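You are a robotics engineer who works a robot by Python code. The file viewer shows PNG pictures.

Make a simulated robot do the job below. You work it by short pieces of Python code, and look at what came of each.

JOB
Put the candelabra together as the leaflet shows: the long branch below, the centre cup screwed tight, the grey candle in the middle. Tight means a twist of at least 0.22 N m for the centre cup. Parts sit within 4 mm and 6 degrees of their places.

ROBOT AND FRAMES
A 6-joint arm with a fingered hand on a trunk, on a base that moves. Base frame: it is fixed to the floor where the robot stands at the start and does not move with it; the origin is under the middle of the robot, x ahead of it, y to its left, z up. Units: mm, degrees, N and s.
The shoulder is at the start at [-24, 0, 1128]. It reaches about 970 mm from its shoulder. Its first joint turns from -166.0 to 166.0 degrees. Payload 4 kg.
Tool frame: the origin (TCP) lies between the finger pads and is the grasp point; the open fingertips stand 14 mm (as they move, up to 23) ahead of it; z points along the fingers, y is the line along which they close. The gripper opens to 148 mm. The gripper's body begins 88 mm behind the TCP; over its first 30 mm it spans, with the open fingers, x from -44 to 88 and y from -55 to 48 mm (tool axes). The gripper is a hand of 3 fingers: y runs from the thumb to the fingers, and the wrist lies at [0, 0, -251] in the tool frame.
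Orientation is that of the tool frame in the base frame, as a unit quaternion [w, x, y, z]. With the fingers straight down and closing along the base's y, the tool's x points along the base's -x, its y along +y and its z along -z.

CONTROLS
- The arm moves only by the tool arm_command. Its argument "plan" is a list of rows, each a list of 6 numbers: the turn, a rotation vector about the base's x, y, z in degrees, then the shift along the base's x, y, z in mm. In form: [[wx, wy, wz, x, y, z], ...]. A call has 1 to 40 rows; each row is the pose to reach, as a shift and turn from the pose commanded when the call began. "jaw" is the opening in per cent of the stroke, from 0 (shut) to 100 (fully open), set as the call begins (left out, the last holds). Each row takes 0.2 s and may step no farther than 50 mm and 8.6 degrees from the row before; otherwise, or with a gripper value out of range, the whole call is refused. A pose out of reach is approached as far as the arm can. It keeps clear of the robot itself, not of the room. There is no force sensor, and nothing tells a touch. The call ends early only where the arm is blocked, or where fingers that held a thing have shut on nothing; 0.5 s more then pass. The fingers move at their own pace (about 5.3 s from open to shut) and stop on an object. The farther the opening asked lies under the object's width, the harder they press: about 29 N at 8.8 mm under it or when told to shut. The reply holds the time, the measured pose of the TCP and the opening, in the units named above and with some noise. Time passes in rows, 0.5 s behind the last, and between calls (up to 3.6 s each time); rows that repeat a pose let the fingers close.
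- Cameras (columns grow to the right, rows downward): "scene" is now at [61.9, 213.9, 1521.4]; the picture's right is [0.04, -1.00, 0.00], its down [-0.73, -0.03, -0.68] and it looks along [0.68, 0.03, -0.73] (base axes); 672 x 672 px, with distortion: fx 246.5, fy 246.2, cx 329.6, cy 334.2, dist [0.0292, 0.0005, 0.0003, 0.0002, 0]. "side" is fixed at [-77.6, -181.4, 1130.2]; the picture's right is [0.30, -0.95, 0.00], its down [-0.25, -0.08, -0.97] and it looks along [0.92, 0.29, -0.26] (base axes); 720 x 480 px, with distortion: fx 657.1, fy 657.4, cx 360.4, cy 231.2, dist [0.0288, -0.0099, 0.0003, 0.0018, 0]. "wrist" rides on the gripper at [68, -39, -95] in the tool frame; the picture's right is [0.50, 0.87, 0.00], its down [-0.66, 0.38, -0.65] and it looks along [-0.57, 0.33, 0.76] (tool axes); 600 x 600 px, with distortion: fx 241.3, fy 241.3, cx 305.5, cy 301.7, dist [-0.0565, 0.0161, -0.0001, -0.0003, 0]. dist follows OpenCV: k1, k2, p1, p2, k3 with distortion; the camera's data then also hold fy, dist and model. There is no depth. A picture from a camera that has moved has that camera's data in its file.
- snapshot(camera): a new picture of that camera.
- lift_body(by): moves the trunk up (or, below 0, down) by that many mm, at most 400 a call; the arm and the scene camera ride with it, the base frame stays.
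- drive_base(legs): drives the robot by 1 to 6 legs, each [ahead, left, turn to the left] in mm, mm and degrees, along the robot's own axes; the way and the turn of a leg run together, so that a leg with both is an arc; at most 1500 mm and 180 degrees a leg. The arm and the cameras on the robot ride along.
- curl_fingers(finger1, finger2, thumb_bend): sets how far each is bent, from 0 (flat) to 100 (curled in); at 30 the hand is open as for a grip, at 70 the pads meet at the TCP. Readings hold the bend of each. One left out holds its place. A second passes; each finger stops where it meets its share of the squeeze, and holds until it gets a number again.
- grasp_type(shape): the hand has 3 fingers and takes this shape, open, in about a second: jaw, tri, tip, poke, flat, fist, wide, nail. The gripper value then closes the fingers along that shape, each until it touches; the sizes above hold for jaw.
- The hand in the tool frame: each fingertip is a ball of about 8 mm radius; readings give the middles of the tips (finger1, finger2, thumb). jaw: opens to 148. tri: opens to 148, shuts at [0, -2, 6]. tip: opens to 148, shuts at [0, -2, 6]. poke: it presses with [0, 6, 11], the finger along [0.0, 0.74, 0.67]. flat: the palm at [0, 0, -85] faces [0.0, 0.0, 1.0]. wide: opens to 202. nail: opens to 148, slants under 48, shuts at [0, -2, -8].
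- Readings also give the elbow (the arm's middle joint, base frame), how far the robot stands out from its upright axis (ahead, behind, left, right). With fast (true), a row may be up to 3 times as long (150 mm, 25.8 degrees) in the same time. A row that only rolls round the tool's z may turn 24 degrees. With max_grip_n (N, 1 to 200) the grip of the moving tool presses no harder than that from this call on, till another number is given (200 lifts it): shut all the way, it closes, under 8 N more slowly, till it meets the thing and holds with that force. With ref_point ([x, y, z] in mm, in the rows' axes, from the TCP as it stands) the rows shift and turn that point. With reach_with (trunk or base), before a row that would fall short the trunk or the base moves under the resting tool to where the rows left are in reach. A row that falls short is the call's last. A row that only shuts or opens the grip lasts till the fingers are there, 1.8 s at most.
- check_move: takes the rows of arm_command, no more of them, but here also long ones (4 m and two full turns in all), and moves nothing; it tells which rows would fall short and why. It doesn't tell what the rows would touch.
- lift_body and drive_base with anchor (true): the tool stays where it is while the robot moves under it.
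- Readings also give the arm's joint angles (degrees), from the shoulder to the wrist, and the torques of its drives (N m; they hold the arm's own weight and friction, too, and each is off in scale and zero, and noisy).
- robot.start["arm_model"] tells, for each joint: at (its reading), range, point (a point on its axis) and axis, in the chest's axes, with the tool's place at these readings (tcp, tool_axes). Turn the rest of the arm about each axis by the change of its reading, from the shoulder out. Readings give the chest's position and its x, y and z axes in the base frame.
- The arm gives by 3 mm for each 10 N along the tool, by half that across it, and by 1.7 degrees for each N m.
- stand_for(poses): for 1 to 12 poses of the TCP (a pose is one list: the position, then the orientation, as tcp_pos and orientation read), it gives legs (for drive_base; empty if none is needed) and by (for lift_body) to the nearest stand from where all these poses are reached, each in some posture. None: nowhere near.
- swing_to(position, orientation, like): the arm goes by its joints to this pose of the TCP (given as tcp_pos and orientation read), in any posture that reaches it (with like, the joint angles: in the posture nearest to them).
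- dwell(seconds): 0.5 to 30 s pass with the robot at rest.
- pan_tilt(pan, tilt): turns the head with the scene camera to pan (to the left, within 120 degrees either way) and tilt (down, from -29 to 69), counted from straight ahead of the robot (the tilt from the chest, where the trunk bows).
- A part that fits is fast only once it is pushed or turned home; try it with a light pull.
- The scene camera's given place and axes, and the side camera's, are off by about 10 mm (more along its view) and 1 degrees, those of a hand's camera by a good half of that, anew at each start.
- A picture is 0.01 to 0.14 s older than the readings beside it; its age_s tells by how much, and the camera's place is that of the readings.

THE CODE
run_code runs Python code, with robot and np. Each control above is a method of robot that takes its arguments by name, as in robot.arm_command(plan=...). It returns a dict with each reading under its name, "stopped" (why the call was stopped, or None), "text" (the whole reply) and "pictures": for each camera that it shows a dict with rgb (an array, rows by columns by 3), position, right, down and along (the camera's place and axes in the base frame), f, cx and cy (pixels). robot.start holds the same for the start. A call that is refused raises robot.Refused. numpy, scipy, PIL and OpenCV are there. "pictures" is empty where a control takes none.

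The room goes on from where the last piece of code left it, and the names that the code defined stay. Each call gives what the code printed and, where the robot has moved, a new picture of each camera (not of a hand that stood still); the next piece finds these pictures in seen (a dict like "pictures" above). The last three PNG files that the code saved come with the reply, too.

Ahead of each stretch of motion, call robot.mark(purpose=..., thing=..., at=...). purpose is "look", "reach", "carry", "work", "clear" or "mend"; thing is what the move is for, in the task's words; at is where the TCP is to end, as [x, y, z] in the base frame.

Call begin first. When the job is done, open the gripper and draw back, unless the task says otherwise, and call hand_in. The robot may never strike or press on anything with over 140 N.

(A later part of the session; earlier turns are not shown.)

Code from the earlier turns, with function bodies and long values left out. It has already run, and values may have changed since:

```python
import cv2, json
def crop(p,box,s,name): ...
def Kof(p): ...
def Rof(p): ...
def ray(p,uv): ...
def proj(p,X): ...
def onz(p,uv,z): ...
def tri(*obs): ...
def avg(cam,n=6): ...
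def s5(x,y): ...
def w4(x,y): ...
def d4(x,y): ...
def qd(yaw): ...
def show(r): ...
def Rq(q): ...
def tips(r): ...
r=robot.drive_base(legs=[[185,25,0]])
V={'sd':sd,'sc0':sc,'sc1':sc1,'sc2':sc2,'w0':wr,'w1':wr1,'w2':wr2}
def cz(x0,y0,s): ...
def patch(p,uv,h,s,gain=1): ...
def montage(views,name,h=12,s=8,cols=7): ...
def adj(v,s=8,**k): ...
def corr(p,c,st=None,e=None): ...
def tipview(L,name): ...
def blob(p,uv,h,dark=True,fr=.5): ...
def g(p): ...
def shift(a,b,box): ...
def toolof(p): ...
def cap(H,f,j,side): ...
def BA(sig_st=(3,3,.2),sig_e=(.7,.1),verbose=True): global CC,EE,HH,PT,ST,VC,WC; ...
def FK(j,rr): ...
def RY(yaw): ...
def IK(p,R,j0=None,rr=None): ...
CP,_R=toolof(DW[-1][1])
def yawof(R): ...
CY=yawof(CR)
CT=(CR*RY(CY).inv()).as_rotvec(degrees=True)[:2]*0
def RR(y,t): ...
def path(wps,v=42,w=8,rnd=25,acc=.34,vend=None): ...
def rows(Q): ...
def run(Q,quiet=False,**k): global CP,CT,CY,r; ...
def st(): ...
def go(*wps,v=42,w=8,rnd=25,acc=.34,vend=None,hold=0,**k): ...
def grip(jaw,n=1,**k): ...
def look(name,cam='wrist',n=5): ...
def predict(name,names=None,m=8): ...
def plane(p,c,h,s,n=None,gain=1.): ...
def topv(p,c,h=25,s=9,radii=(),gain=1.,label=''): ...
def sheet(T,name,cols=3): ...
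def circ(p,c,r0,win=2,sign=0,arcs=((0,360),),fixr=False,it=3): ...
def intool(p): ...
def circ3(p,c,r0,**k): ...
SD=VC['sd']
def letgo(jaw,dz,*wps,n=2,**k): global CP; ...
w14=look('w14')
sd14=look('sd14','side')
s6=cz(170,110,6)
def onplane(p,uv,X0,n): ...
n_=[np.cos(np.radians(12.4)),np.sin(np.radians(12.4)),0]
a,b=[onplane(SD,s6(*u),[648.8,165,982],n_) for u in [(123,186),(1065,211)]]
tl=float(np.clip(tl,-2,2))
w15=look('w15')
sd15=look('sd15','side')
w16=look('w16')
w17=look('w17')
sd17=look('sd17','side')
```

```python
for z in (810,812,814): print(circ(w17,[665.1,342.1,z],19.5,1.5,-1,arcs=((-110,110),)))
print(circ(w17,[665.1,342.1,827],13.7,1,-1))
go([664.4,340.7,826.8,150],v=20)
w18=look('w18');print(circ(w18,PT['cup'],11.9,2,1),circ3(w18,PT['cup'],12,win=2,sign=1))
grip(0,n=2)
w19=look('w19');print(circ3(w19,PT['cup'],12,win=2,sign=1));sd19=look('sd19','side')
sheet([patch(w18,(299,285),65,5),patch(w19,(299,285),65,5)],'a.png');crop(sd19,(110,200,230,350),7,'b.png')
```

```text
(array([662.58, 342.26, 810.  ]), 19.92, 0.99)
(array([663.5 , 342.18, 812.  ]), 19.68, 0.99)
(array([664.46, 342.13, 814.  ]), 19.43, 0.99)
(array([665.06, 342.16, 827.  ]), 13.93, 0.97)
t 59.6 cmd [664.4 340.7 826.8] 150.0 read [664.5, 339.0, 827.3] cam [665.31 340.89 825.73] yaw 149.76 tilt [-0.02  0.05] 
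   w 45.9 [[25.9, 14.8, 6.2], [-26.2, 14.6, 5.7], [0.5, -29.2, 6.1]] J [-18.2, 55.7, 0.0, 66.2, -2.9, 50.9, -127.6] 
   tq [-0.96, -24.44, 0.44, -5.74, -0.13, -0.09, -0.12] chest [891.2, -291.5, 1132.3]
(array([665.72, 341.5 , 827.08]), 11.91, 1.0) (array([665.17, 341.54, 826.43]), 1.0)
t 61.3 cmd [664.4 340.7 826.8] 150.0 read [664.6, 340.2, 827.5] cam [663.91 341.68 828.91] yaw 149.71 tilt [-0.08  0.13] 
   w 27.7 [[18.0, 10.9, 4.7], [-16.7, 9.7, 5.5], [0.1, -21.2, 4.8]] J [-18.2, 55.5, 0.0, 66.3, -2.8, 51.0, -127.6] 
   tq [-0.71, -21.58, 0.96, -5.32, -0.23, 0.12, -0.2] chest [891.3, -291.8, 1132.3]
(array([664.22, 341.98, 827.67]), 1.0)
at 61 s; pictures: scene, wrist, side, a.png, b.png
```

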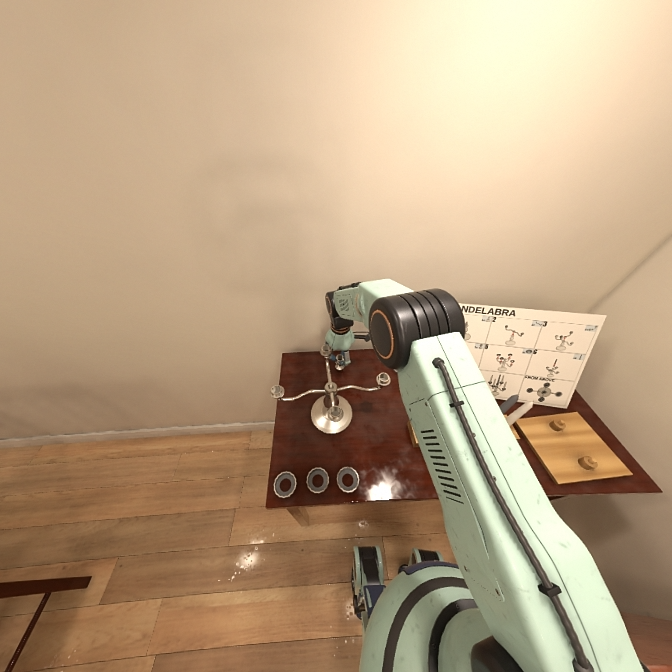

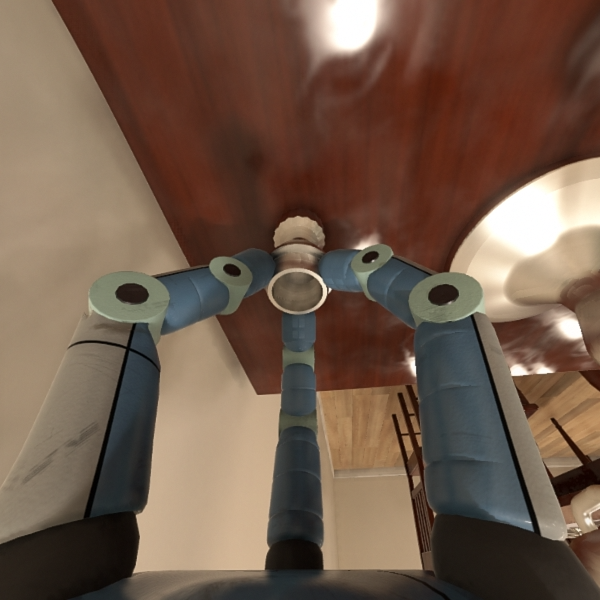

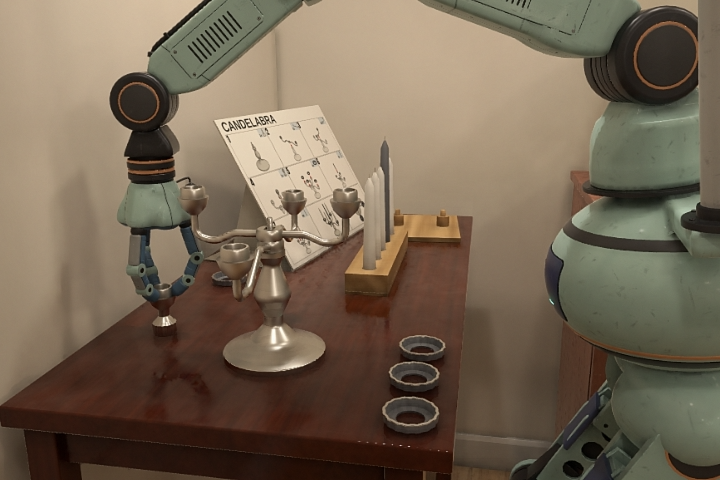

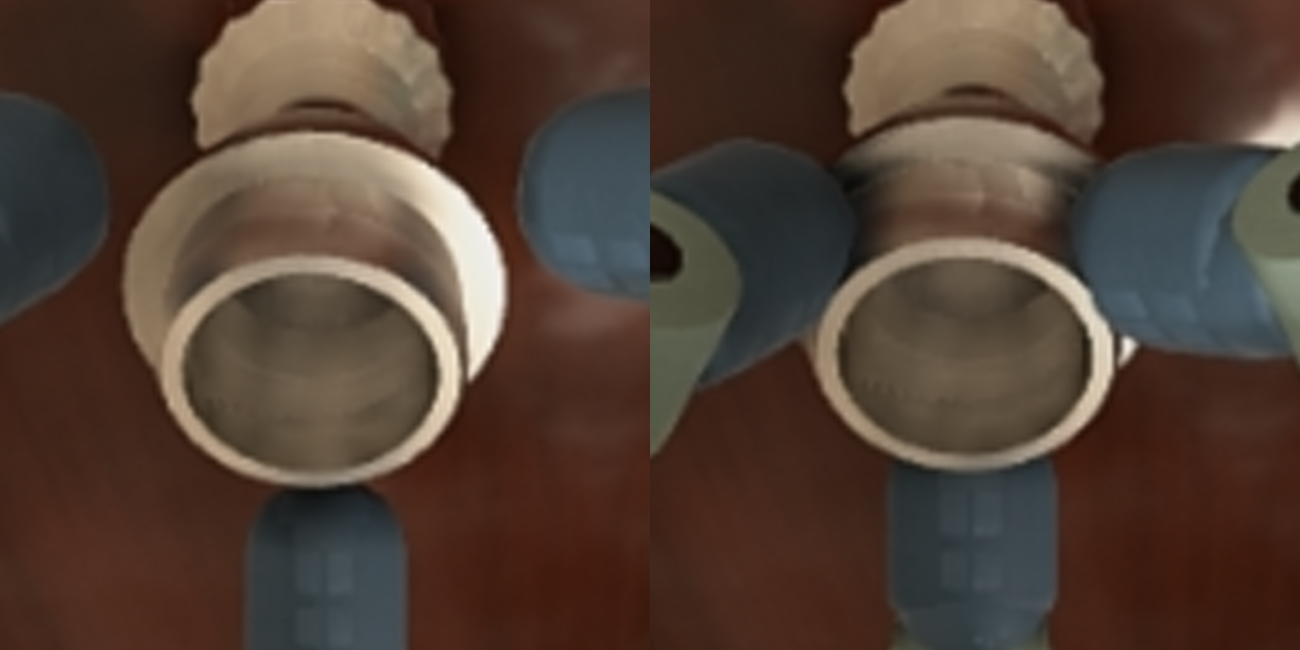

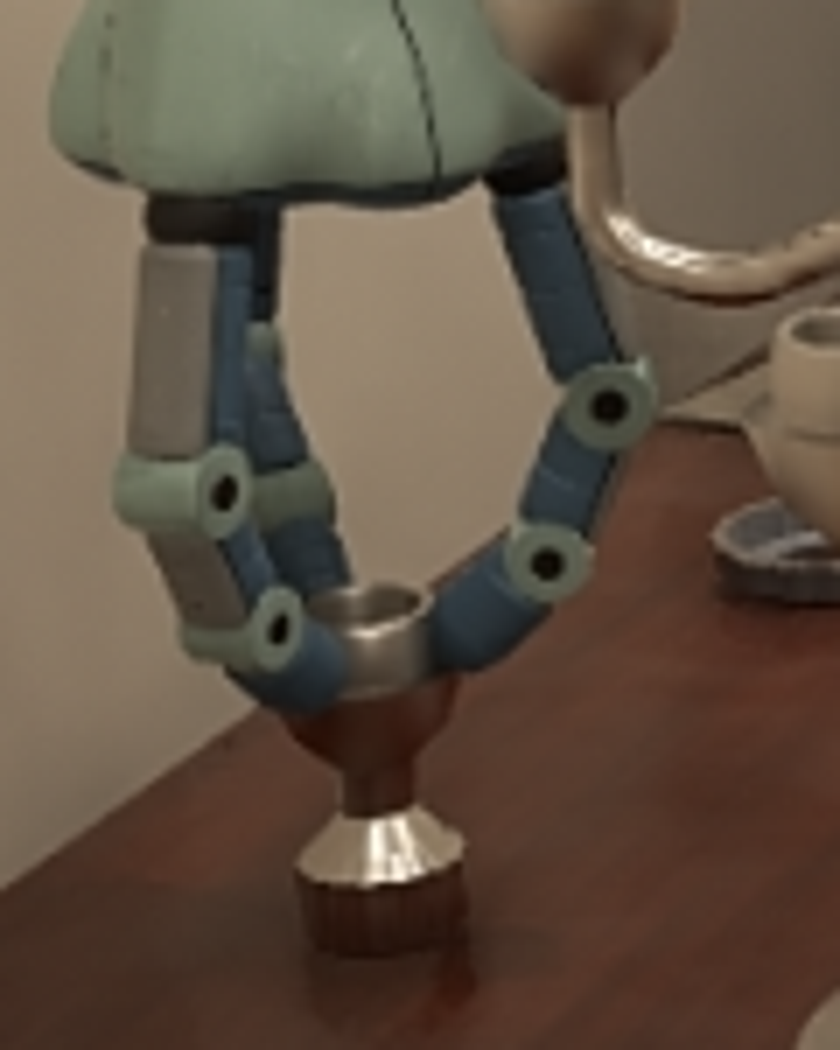

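```python
robot.mark(purpose='carry',thing='centre cup',at=[647,166,1008])
go([664.4,341,990,150],[664,335,1085,158],[649,190,1085,197],[647.2,165.5,1060,200],[647.2,165.5,1022,200],rnd=16,acc=.3,vend=.2)
w20=look('w20');sd20=look('sd20','side');sc20=look('sc20','scene')
def cupin(p,rf=None):
    t=toolof(p)[0] ;a=circ3(p,CP,12,win=2,sign=1)[0];ang=CY+210
    b=circ(p,a-[0,0,55],16.7,2,-1,arcs=((ang-95,ang+95),))
    return a,b
for p,y,z in [(w18,150,826.8),(w19,150,828)]:
    a=circ3(p,[665,341,z],12,win=2,sign=1)[0];b=circ(p,a-[0,0,55],16.7,2,-1,arcs=((-95,95),));print(a,b,b[0]-a)
a,b=cupin(w20);print(a,b,b[0]-a)
sheet([patch(w19,(299,255),75,5),patch(w20,(299,255),75,5)],'a.png');crop(sd20,(210,130,330,270),8,'b.png')
```

```text
t 65.0 cmd [ 647.2  165.5 1022. ] 200.0 read [647.9, 164.8, 1021.1] cam [ 646.68  166.83 1021.52] yaw -160.21 tilt [ 0.18 -0.07] 
   w 27.1 [[17.0, 10.6, 5.6], [-15.7, 9.5, 5.2], [0.3, -18.5, 4.1]] J [-28.7, 18.6, 0.0, 101.8, -4.6, 53.3, -166.2] 
   tq [-1.15, -16.55, 0.79, -6.23, -0.06, -0.07, -0.11] chest [891.3, -291.5, 1132.3]
[665.17 341.54 826.44] (array([663.94, 341.65, 771.44]), 16.49, 0.86) [ -1.23   0.11 -55.  ]
[664.19 341.99 827.63] (array([663.03, 342.23, 772.63]), 16.51, 0.88) [ -1.16   0.25 -55.  ]
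[ 647.    165.59 1019.07] (array([647.65, 168.41, 964.07]), 14.55, 0.56) [  0.65   2.82 -55.  ]
at 65 s; pictures: scene, wrist, side, a.png, b.png
```

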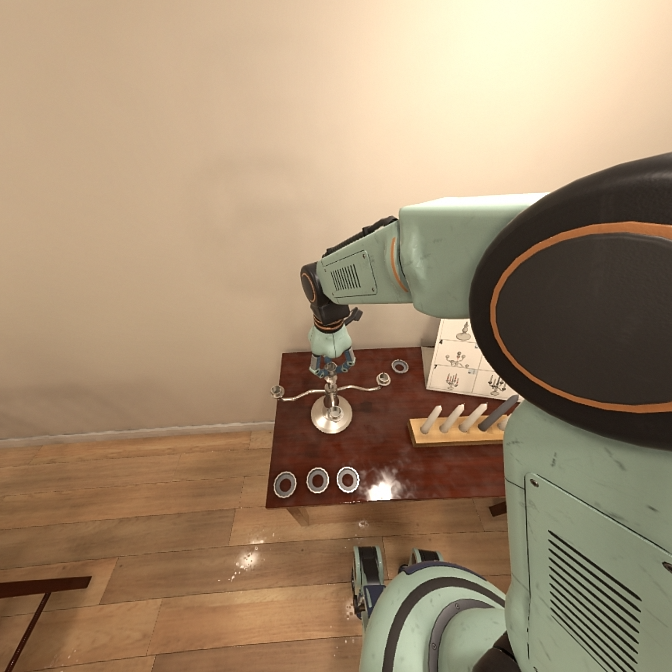

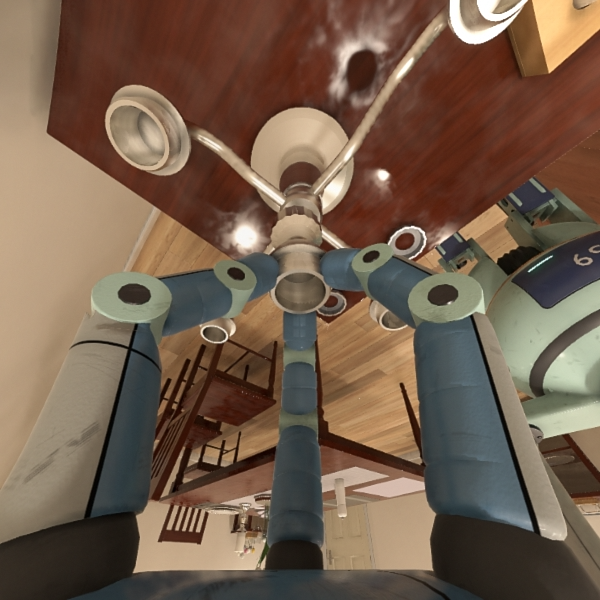

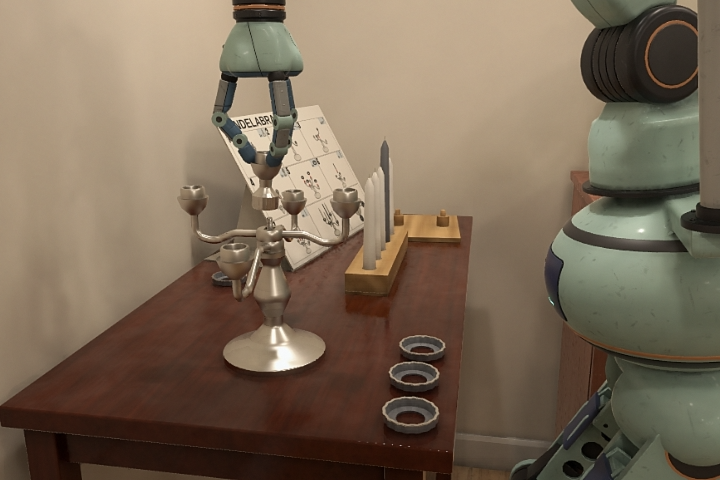

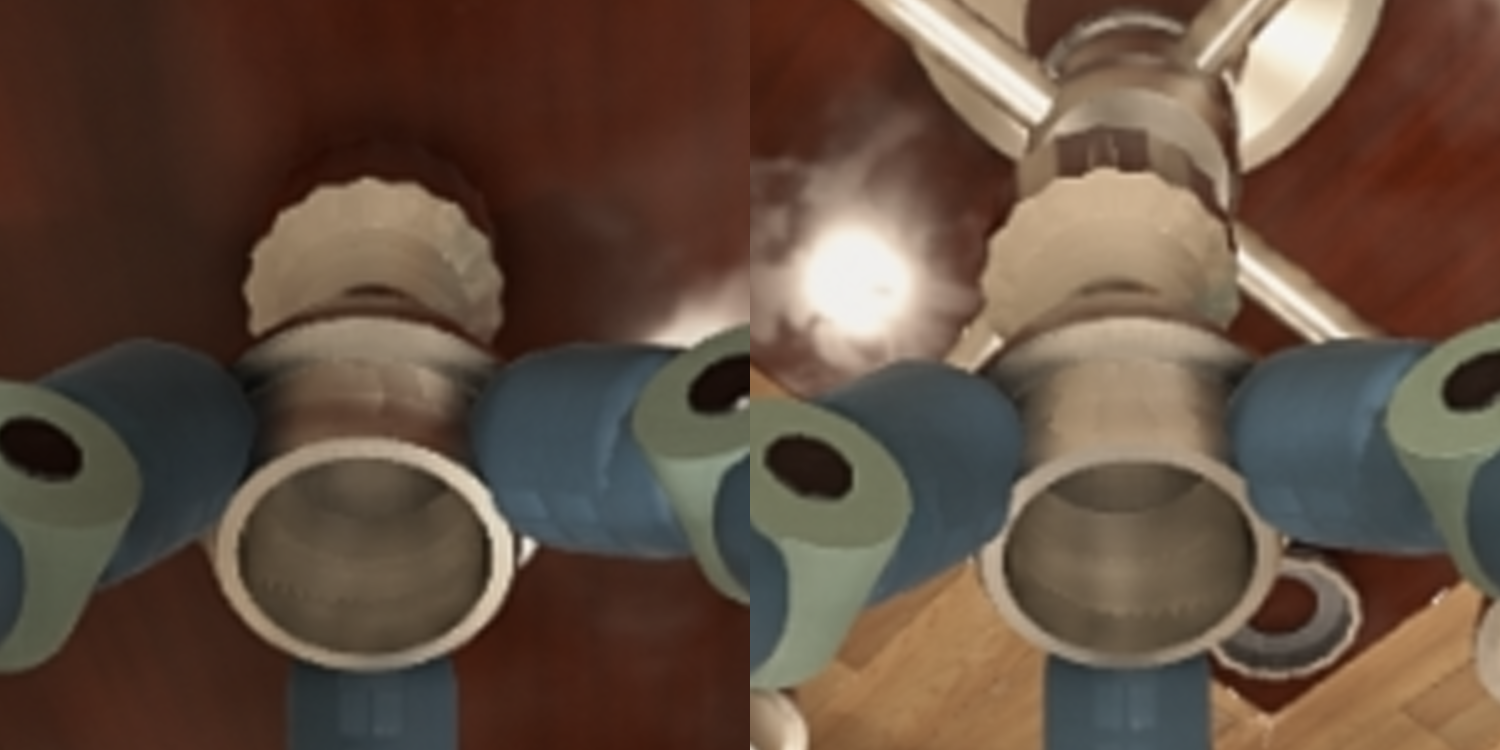

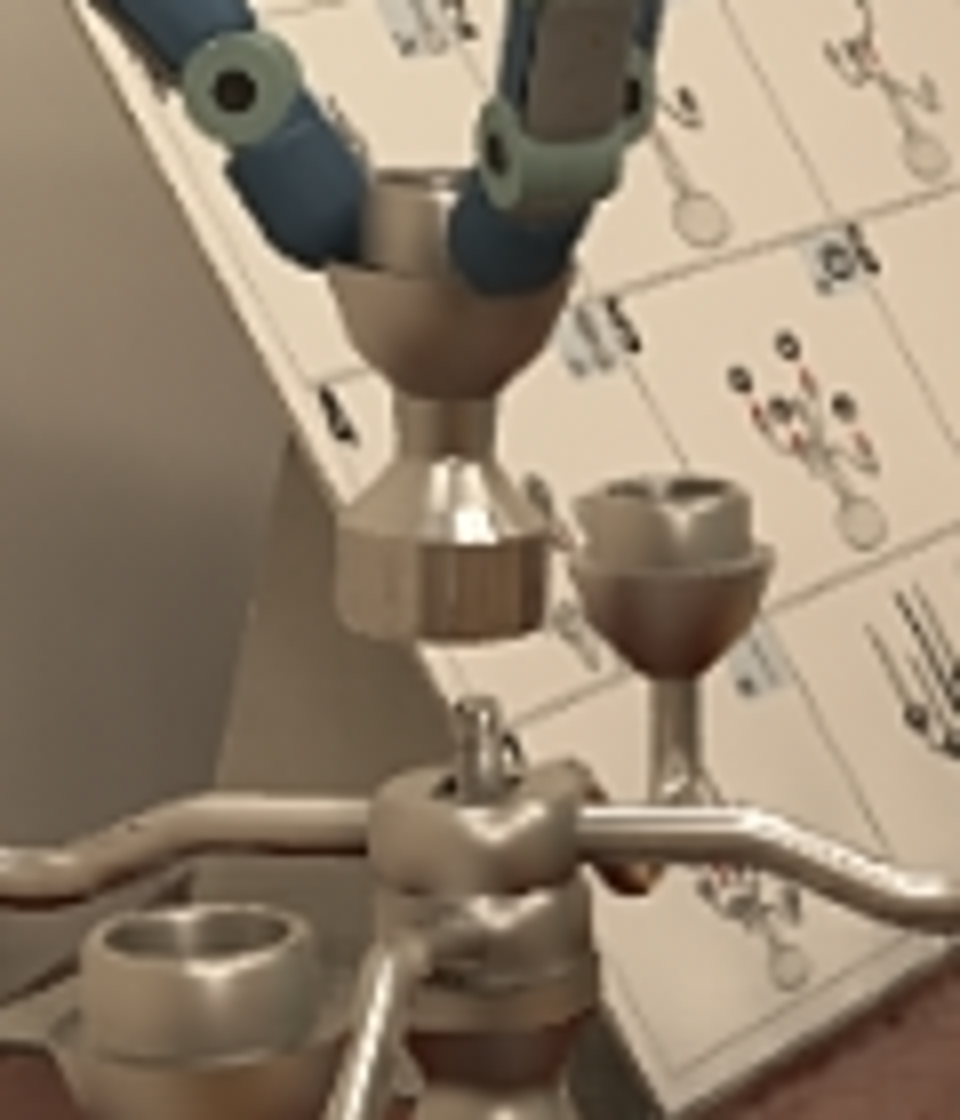

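```python
s8_=cz(210,130,8)
a19=circ3(w19,[665,341,828],12,win=2,sign=1)[0];f19=circ(w19,a19-[0,0,52.6],16.4,2,-1,arcs=((-95,95),));print(f19,f19[0]-a19)
uvf=proj(w19,f19[0])[0]+[-3,-1.8]
top,e=tri((w20,proj(w20,a)[0]),(SD,s8_(455,178)));foot,e2=tri((w20,uvf),(SD,s8_(443,527)));print(top,e,foot,e2,np.linalg.norm(top-foot))
ax=(top-foot)/np.linalg.norm(top-foot);print(np.degrees(ax[:2]),'bottom',top-69*ax)
print('hub',circ(w20,[647.3,165.5,927.2],15.2,2,0,arcs=((10,120),),fixr=True),circ(w16,[647.3,165.5,927.2],15.2,2,0))
for v in ['w7','w8','w9','w14','w15','w16','w20']:
    y=yawof(toolof(V[v])[1])+210;print(v,circ(VC[v],[647.6,165,763],68,3,-1,arcs=((y-120,y+120),)))
print(onplane(SD,s8_(478,705),[647.6,165,0],[.9,.43,0]))
```

```text
(array([664.21, 342.15, 775.03]), 16.25, 0.91) [  0.02   0.16 -52.6 ]
[ 648.3  166.  1021. ] [0.8, 0.8] [646.5 169.1 967.9] [0.4, 0.4] 53.220860571772064
[ 1.94 -3.34] bottom [645.97 170.02 952.16]
hub (array([646.43, 166.23, 927.2 ]), 15.2, 0.76) (array([647.08, 165.08, 927.2 ]), 15.06, 0.94)
w7 (array([647.82, 165.53, 763.  ]), 66.39, 0.85)
w8 (array([648.82, 166.44, 763.  ]), 66.81, 0.78)
w9 (array([648.32, 165.79, 763.  ]), 65.92, 0.66)
w14 (array([646.22, 167.26, 763.  ]), 66.67, 0.69)
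w15 (array([646.69, 167.7 , 763.  ]), 66.95, 0.72)
w16 (array([646.97, 165.37, 763.  ]), 66.32, 0.78)
w20 (array([646.2, 165.3, 763. ]), 66.46, 0.74)
[647.76 164.66 940.06]
at 65 s; pictures: none, as the robot has not moved
```

```python
STEM=np.array([647.6,164.8])
q=dict(w20);q['position']=w20['position']+[1.2,-.8,.8]
top,e=tri((q,proj(w20,a)[0]),(SD,s8_(455,178)));foot,e2=tri((q,uvf),(SD,s8_(443,527)));print(top,e,foot,e2,np.linalg.norm(top-foot))
ax=(top-foot)/np.linalg.norm(top-foot);B=foot-16.2*ax;print(np.degrees(ax[:2]),B)
Rn=RR(CY,CT);Bt=Rn.inv().apply(B-CP);At=Rn.inv().apply(ax)
def pose_for(Bw,yaw,Bt,At):
    a=RY(yaw).apply(At);k=np.cross(a,[0,0,1]);t=np.degrees(k/max(np.linalg.norm(k),1e-9)*np.arcsin(np.linalg.norm(k)))[:2]
    return np.r_[np.array(Bw)-RR(yaw,t).apply(Bt),yaw,t]
p1=pose_for([*STEM,945],200,Bt,At);print(p1,IK(p1[:3],RR(p1[3],p1[4:])))
go(p1,v=6,w=2,acc=.5)
w21=look('w21');sd21=look('sd21','side')
sheet([patch(w20,(299,255),75,5),patch(w21,(299,255),75,5)],'a.png');crop(sd21,(210,130,330,270),8,'b.png')
```

```text
[ 648.9  165.5 1021.1] [0.0, 0.0] [647.1 168.7 967.9] [0.3, 0.3] 53.32654123417348
[ 1.93 -3.44] [646.55 169.67 951.74]
[ 645.87  164.85 1015.37  200.     -3.44   -1.94] (array([ -28.69,   21.35,   -0.  ,   98.74,   -4.12,   57.38, -166.79]), np.float64(1.743679684315035e-11))
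t 65.9 cmd [ 645.87  164.85 1015.37] 200.0 read [646.2, 163.3, 1015.0] cam [ 645.89  165.78 1014.16] yaw -159.94 tilt [ 1.9  -3.27] 
   w 27.1 [[17.0, 10.6, 5.6], [-15.7, 9.5, 5.2], [0.3, -18.5, 4.1]] J [-28.7, 21.3, 0.0, 98.8, -4.1, 57.3, -166.9] 
   tq [-0.78, -17.36, 0.57, -6.8, -0.08, 0.16, -0.22] chest [891.2, -291.5, 1132.3]
at 66 s; pictures: scene, wrist, side, a.png, b.png
```

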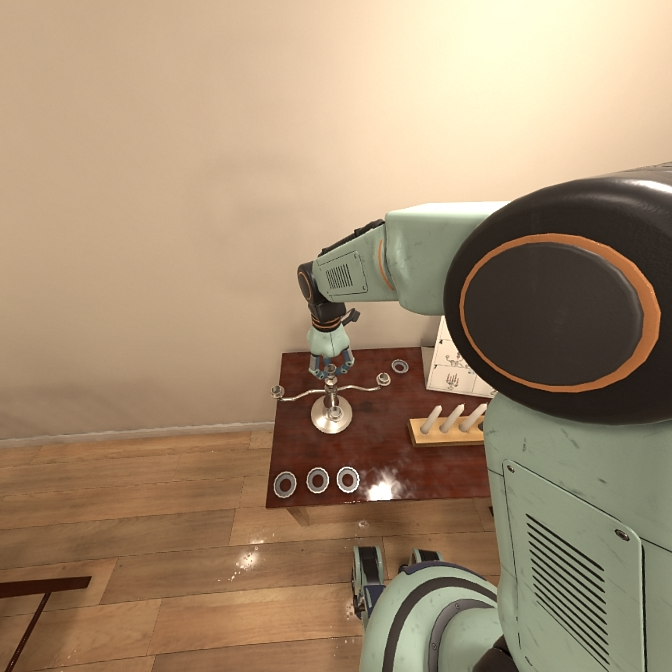

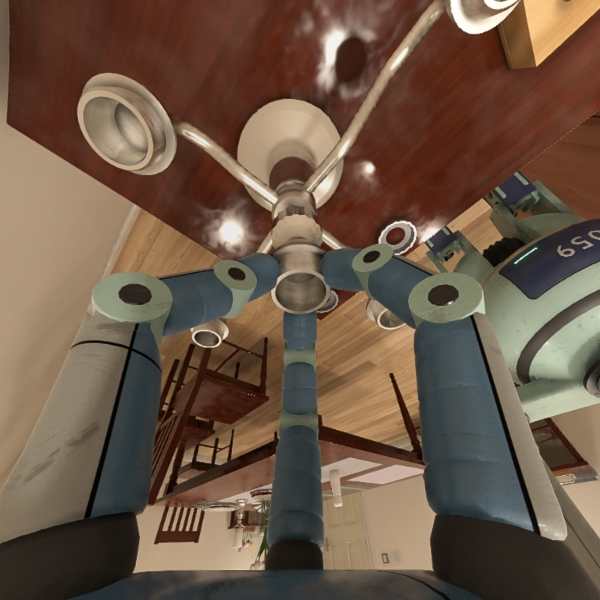

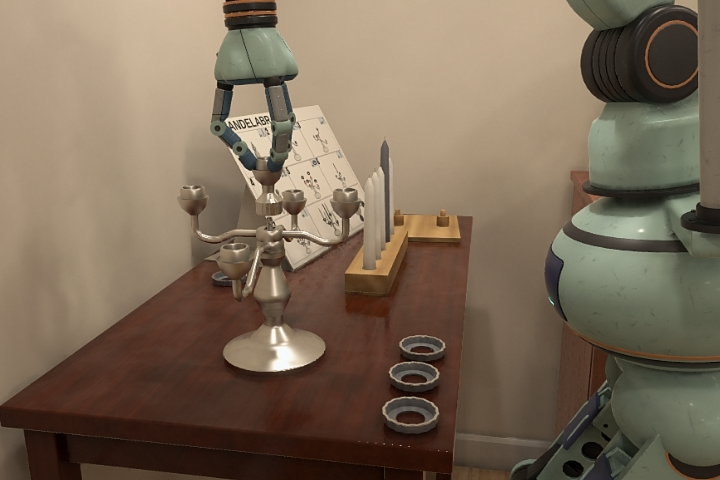

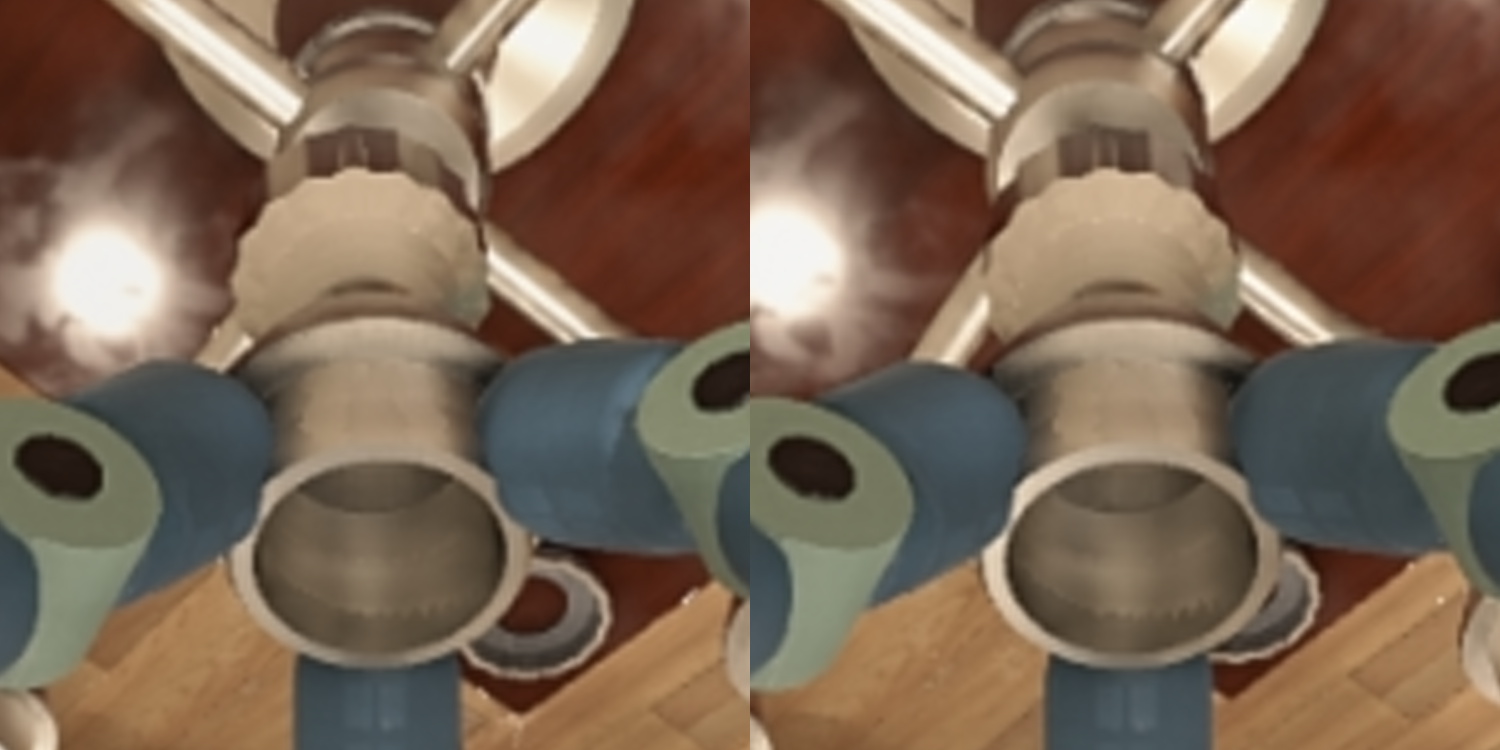

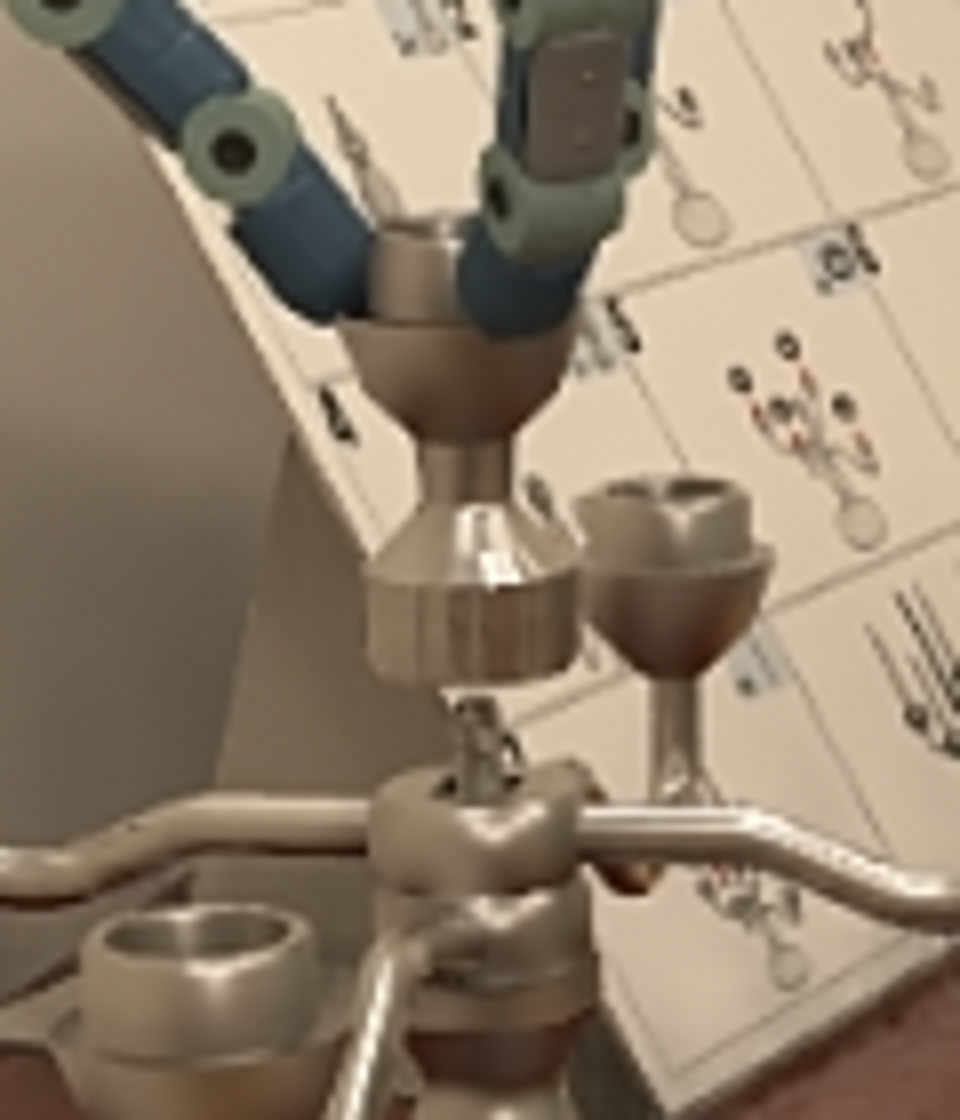

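```python
def cupz(p,ref=sd21,z0=945.):
    # vertical shift of the cup's neck and cone in the side picture
    Tm=g(ref)[180:203,262:275];best=[]
    R=cv2.matchTemplate(cv2.resize(g(p)[170:235,256:283],None,fx=8,fy=8,interpolation=cv2.INTER_CUBIC),cv2.resize(Tm,None,fx=8,fy=8,interpolation=cv2.INTER_CUBIC),cv2.TM_CCOEFF_NORMED)
    y,x=np.unravel_index(R.argmax(),R.shape);dy=y/8-10;dx=x/8-6
    a=onplane(SD,(268.5,192),[*STEM,0],[.9,.43,0]);b=onplane(SD,(268.5+dx,192+dy),[*STEM,0],[.9,.43,0]);return (b-a+[0,0,z0]).round(2),round(float(R.max()),2)
go(pose_for([*STEM,933],200,Bt,At),v=3,acc=.6)
w22=look('w22');sd22=look('sd22','side');print(cupz(sd22))
sheet([patch(w21,(299,255),75,5),patch(w22,(299,255),75,5)],'a.png');crop(sd22,(210,130,330,270),8,'b.png')
```

```text
t 67.1 cmd [ 645.87  164.85 1003.37] 200.0 read [646.0, 164.7, 1003.7] cam [ 645.53  165.63 1004.2 ] yaw -159.89 tilt [ 1.77 -3.21] 
   w 27.0 [[17.0, 10.6, 5.6], [-15.7, 9.5, 5.2], [0.3, -18.5, 4.1]] J [-28.6, 22.1, 0.0, 99.4, -4.1, 55.7, -166.9] 
   tq [-1.18, -17.71, 0.63, -6.51, -0.15, -0.01, -0.09] chest [891.2, -291.5, 1132.3]
(array([ -0.06,   0.13, 933.8 ]), 0.99)
at 67 s; pictures: scene, wrist, side, a.png, b.png
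```

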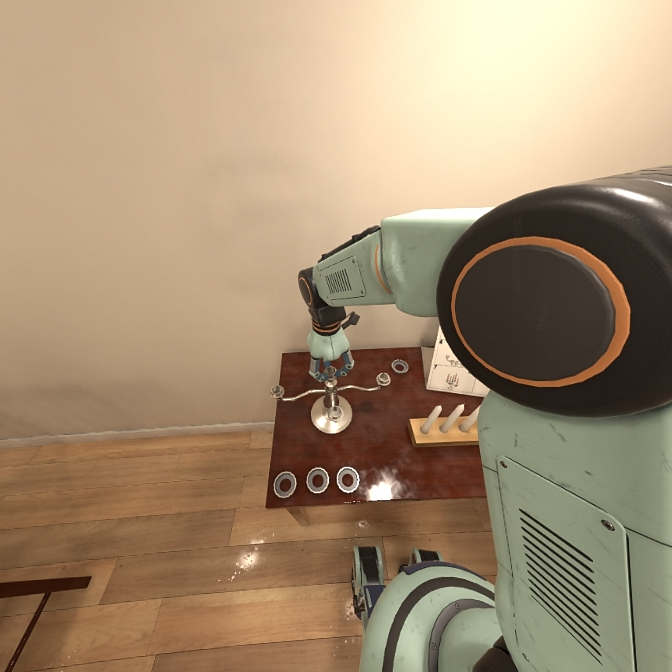

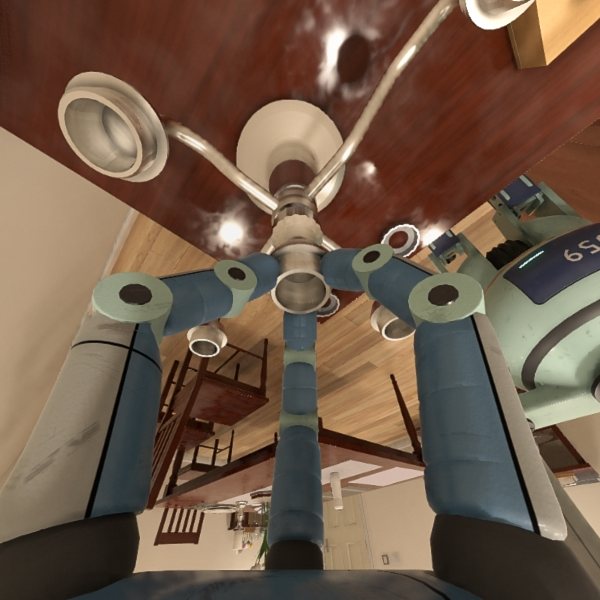

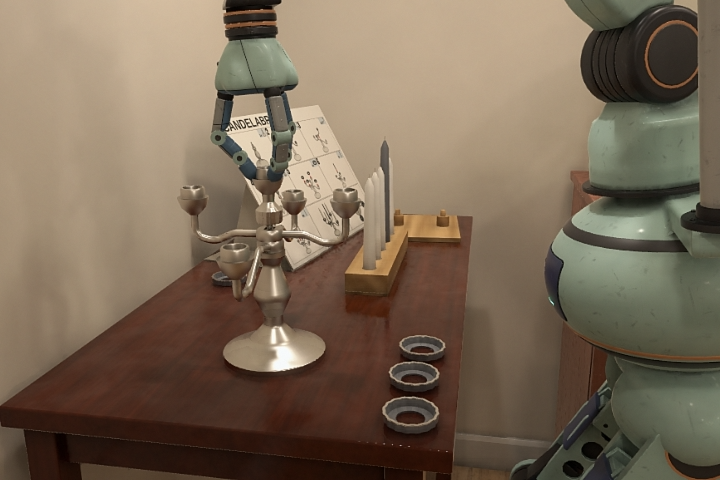

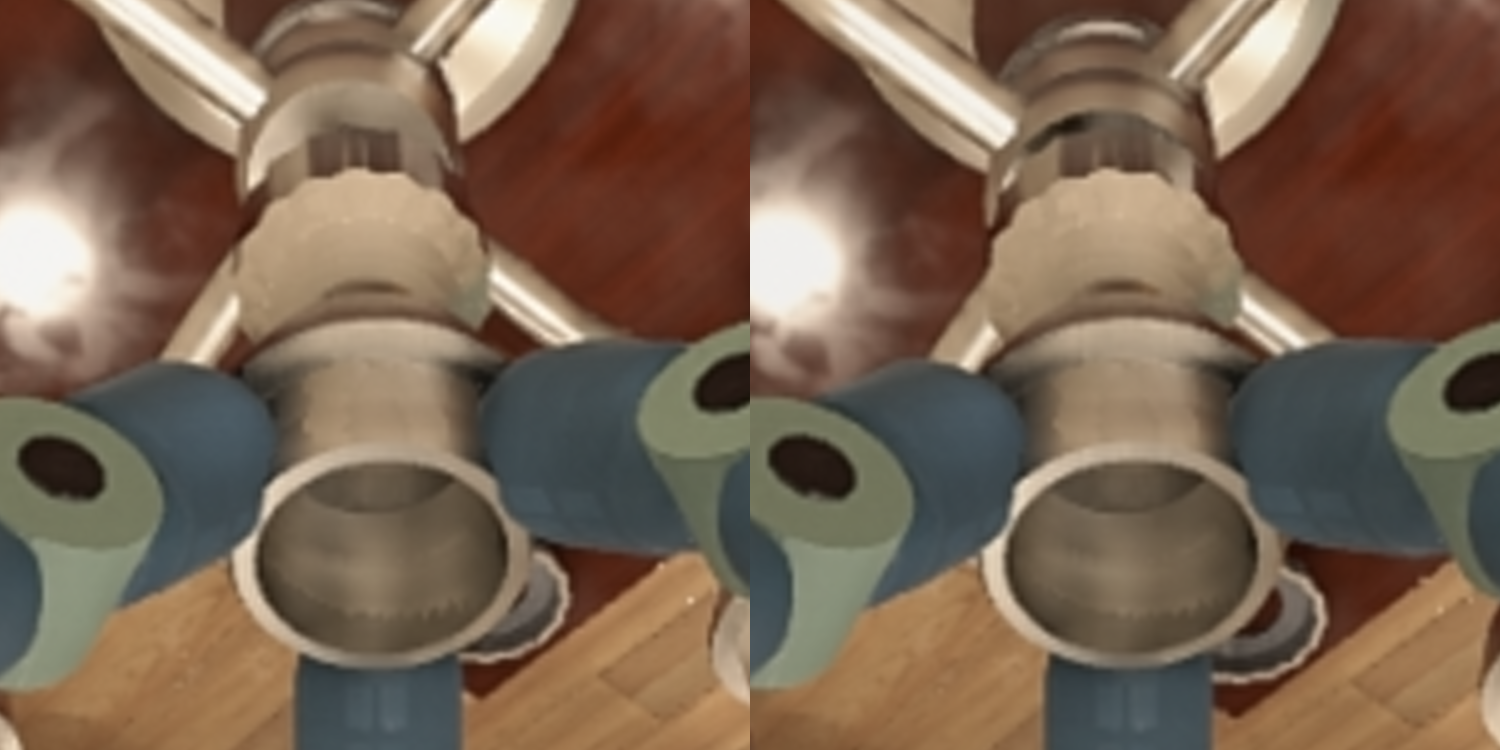

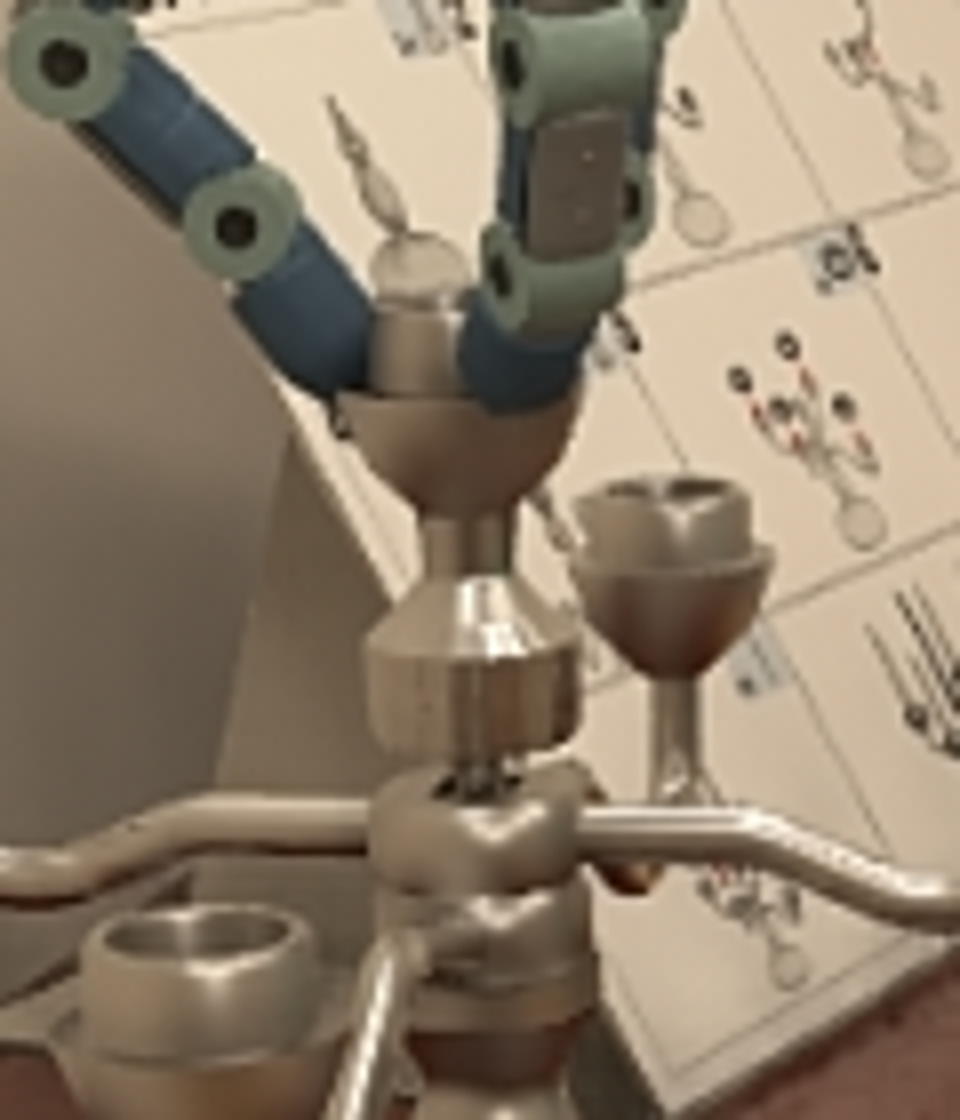

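```python
robot.mark(purpose='work',thing='centre cup',at=[647,165,997])
go(pose_for([*STEM,927.5],200,Bt,At),v=2,acc=.6)
w23=look('w23');sd23=look('sd23','side');print(cupz(sd23))
sheet([patch(w22,(299,255),75,5),patch(w23,(299,255),75,5)],'a.png');crop(sd23,(210,130,330,270),8,'b.png')
```

```text
t 68.3 cmd [645.87 164.85 997.87] 200.0 read [645.8, 165.0, 999.6] cam [645.92 165.73 999.47] yaw -159.90 tilt [ 1.72 -3.41] 
   w 26.6 [[17.3, 11.0, 5.6], [-15.0, 10.0, 5.9], [0.3, -18.5, 4.1]] J [-28.5, 22.6, 0.0, 99.5, -3.9, 55.2, -167.1] 
   tq [-1.08, -15.8, 0.8, -5.62, -0.12, -0.05, -0.15] chest [891.4, -291.7, 1132.3]
(array([  0.06,  -0.13, 929.41]), 0.98)
at 68 s; pictures: scene, wrist, side, a.png, b.png
```

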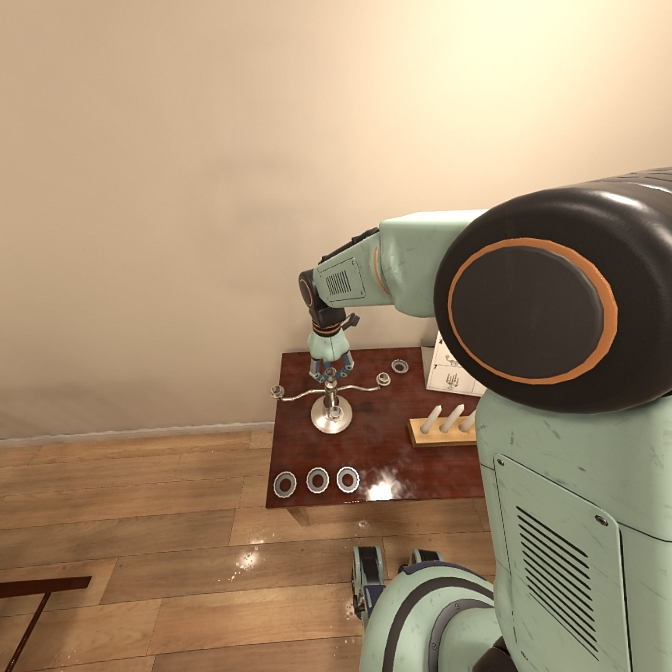

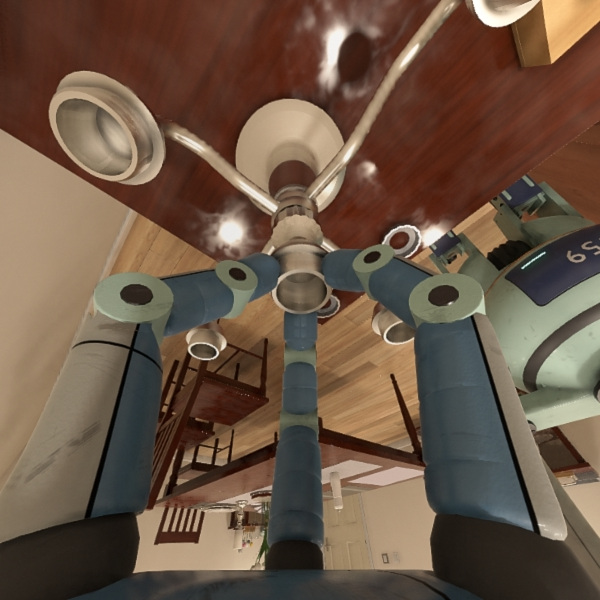

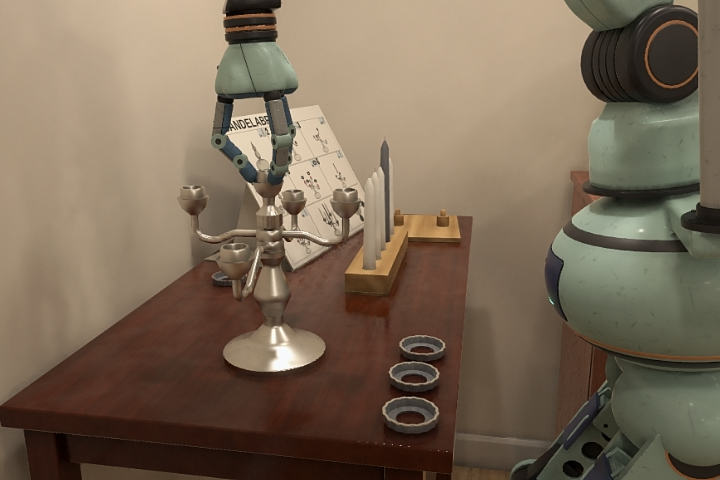

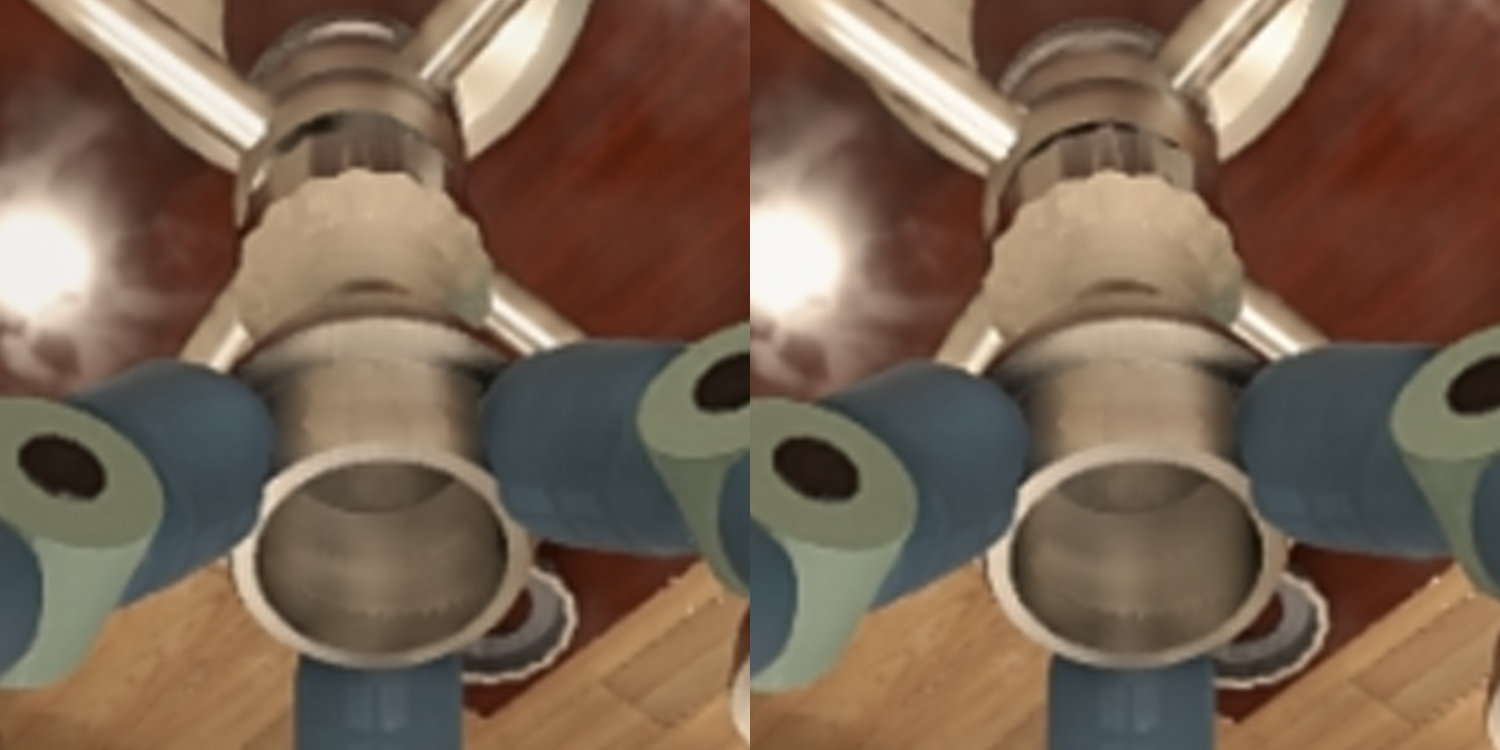

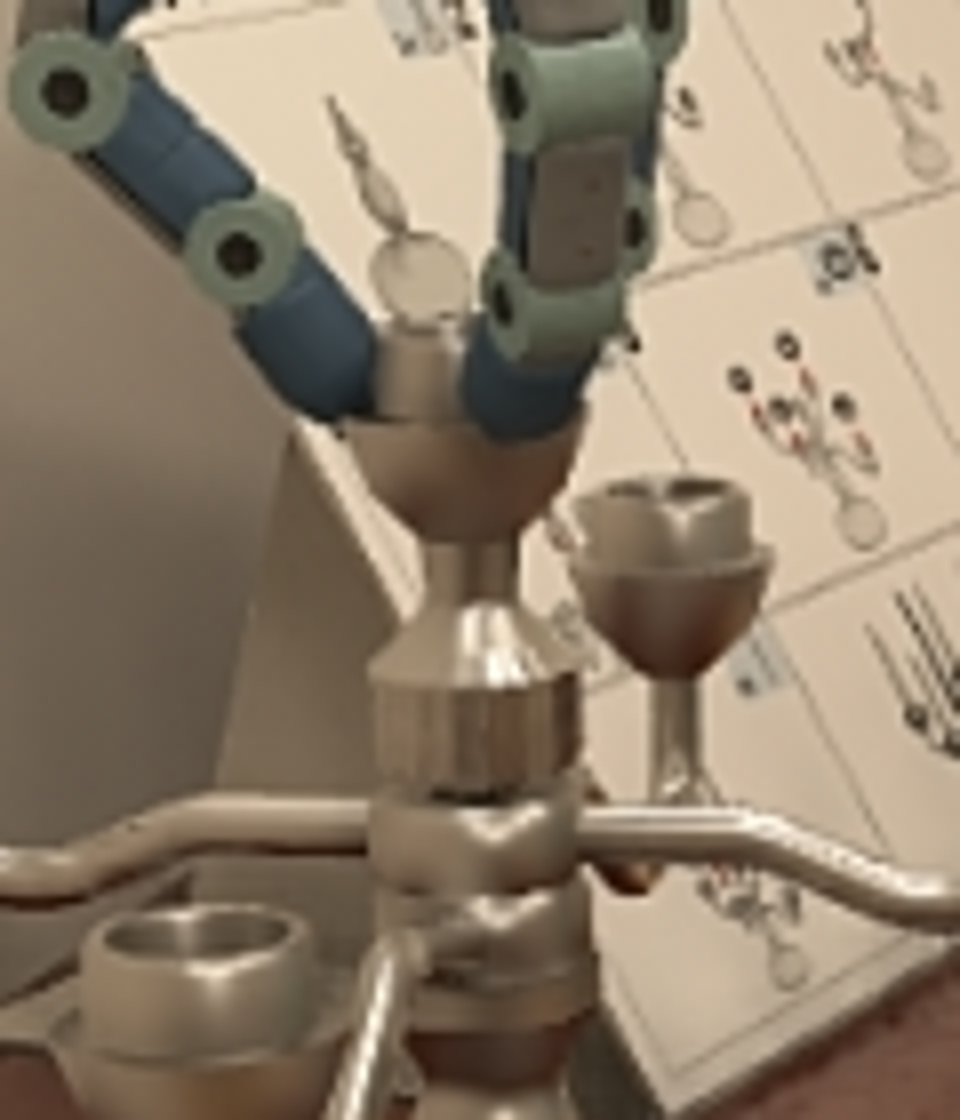

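```python
BZ=927.5
def spin(p,ref=sd21):
    return float(shift(ref,p,(216,240,252,280))[0])*1.03/147*57.3
def screw(dy,z1,step=8):
    global BZ
    n=int(np.ceil(abs(dy)/step));Q=np.array([pose_for([*STEM,BZ+(z1-BZ)*k/n],CY-dy*k/n,Bt,At) for k in range(1,n+1)])
    run(Q,quiet=True);BZ=z1;p=avg('side',3);R=Rq(r['orientation']);e=(RR(CY,CT)*R.inv()).as_rotvec(degrees=True)
    out=dict(yaw=round(float(CY),1),lag=e.round(2),dz=round(r['tcp_pos'][2]-CP[2],1),cup=cupz(p),spin=round(spin(p),2),tq=r['joint torques'],w=r['grip_width']);print(out);return out
o=screw(80,926.3)
sd24=look('sd24','side');w24=look('w24')
sheet([patch(w23,(299,255),75,5),patch(w24,(299,255),75,5)],'a.png');crop(sd24,(210,130,330,270),8,'b.png')
```

```text
{'yaw': 120.0, 'lag': array([-0.29, -0.21,  0.01]), 'dz': np.float64(3.0), 'cup': (array([  0.06,  -0.12, 929.25]), 0.97), 'spin': -0.0, 'tq': [-1.39, -14.04, 0.27, -4.7, 0.01, -0.06, -0.11], 'w': 26.6}
at 71 s; pictures: scene, wrist, side, a.png, b.png
```

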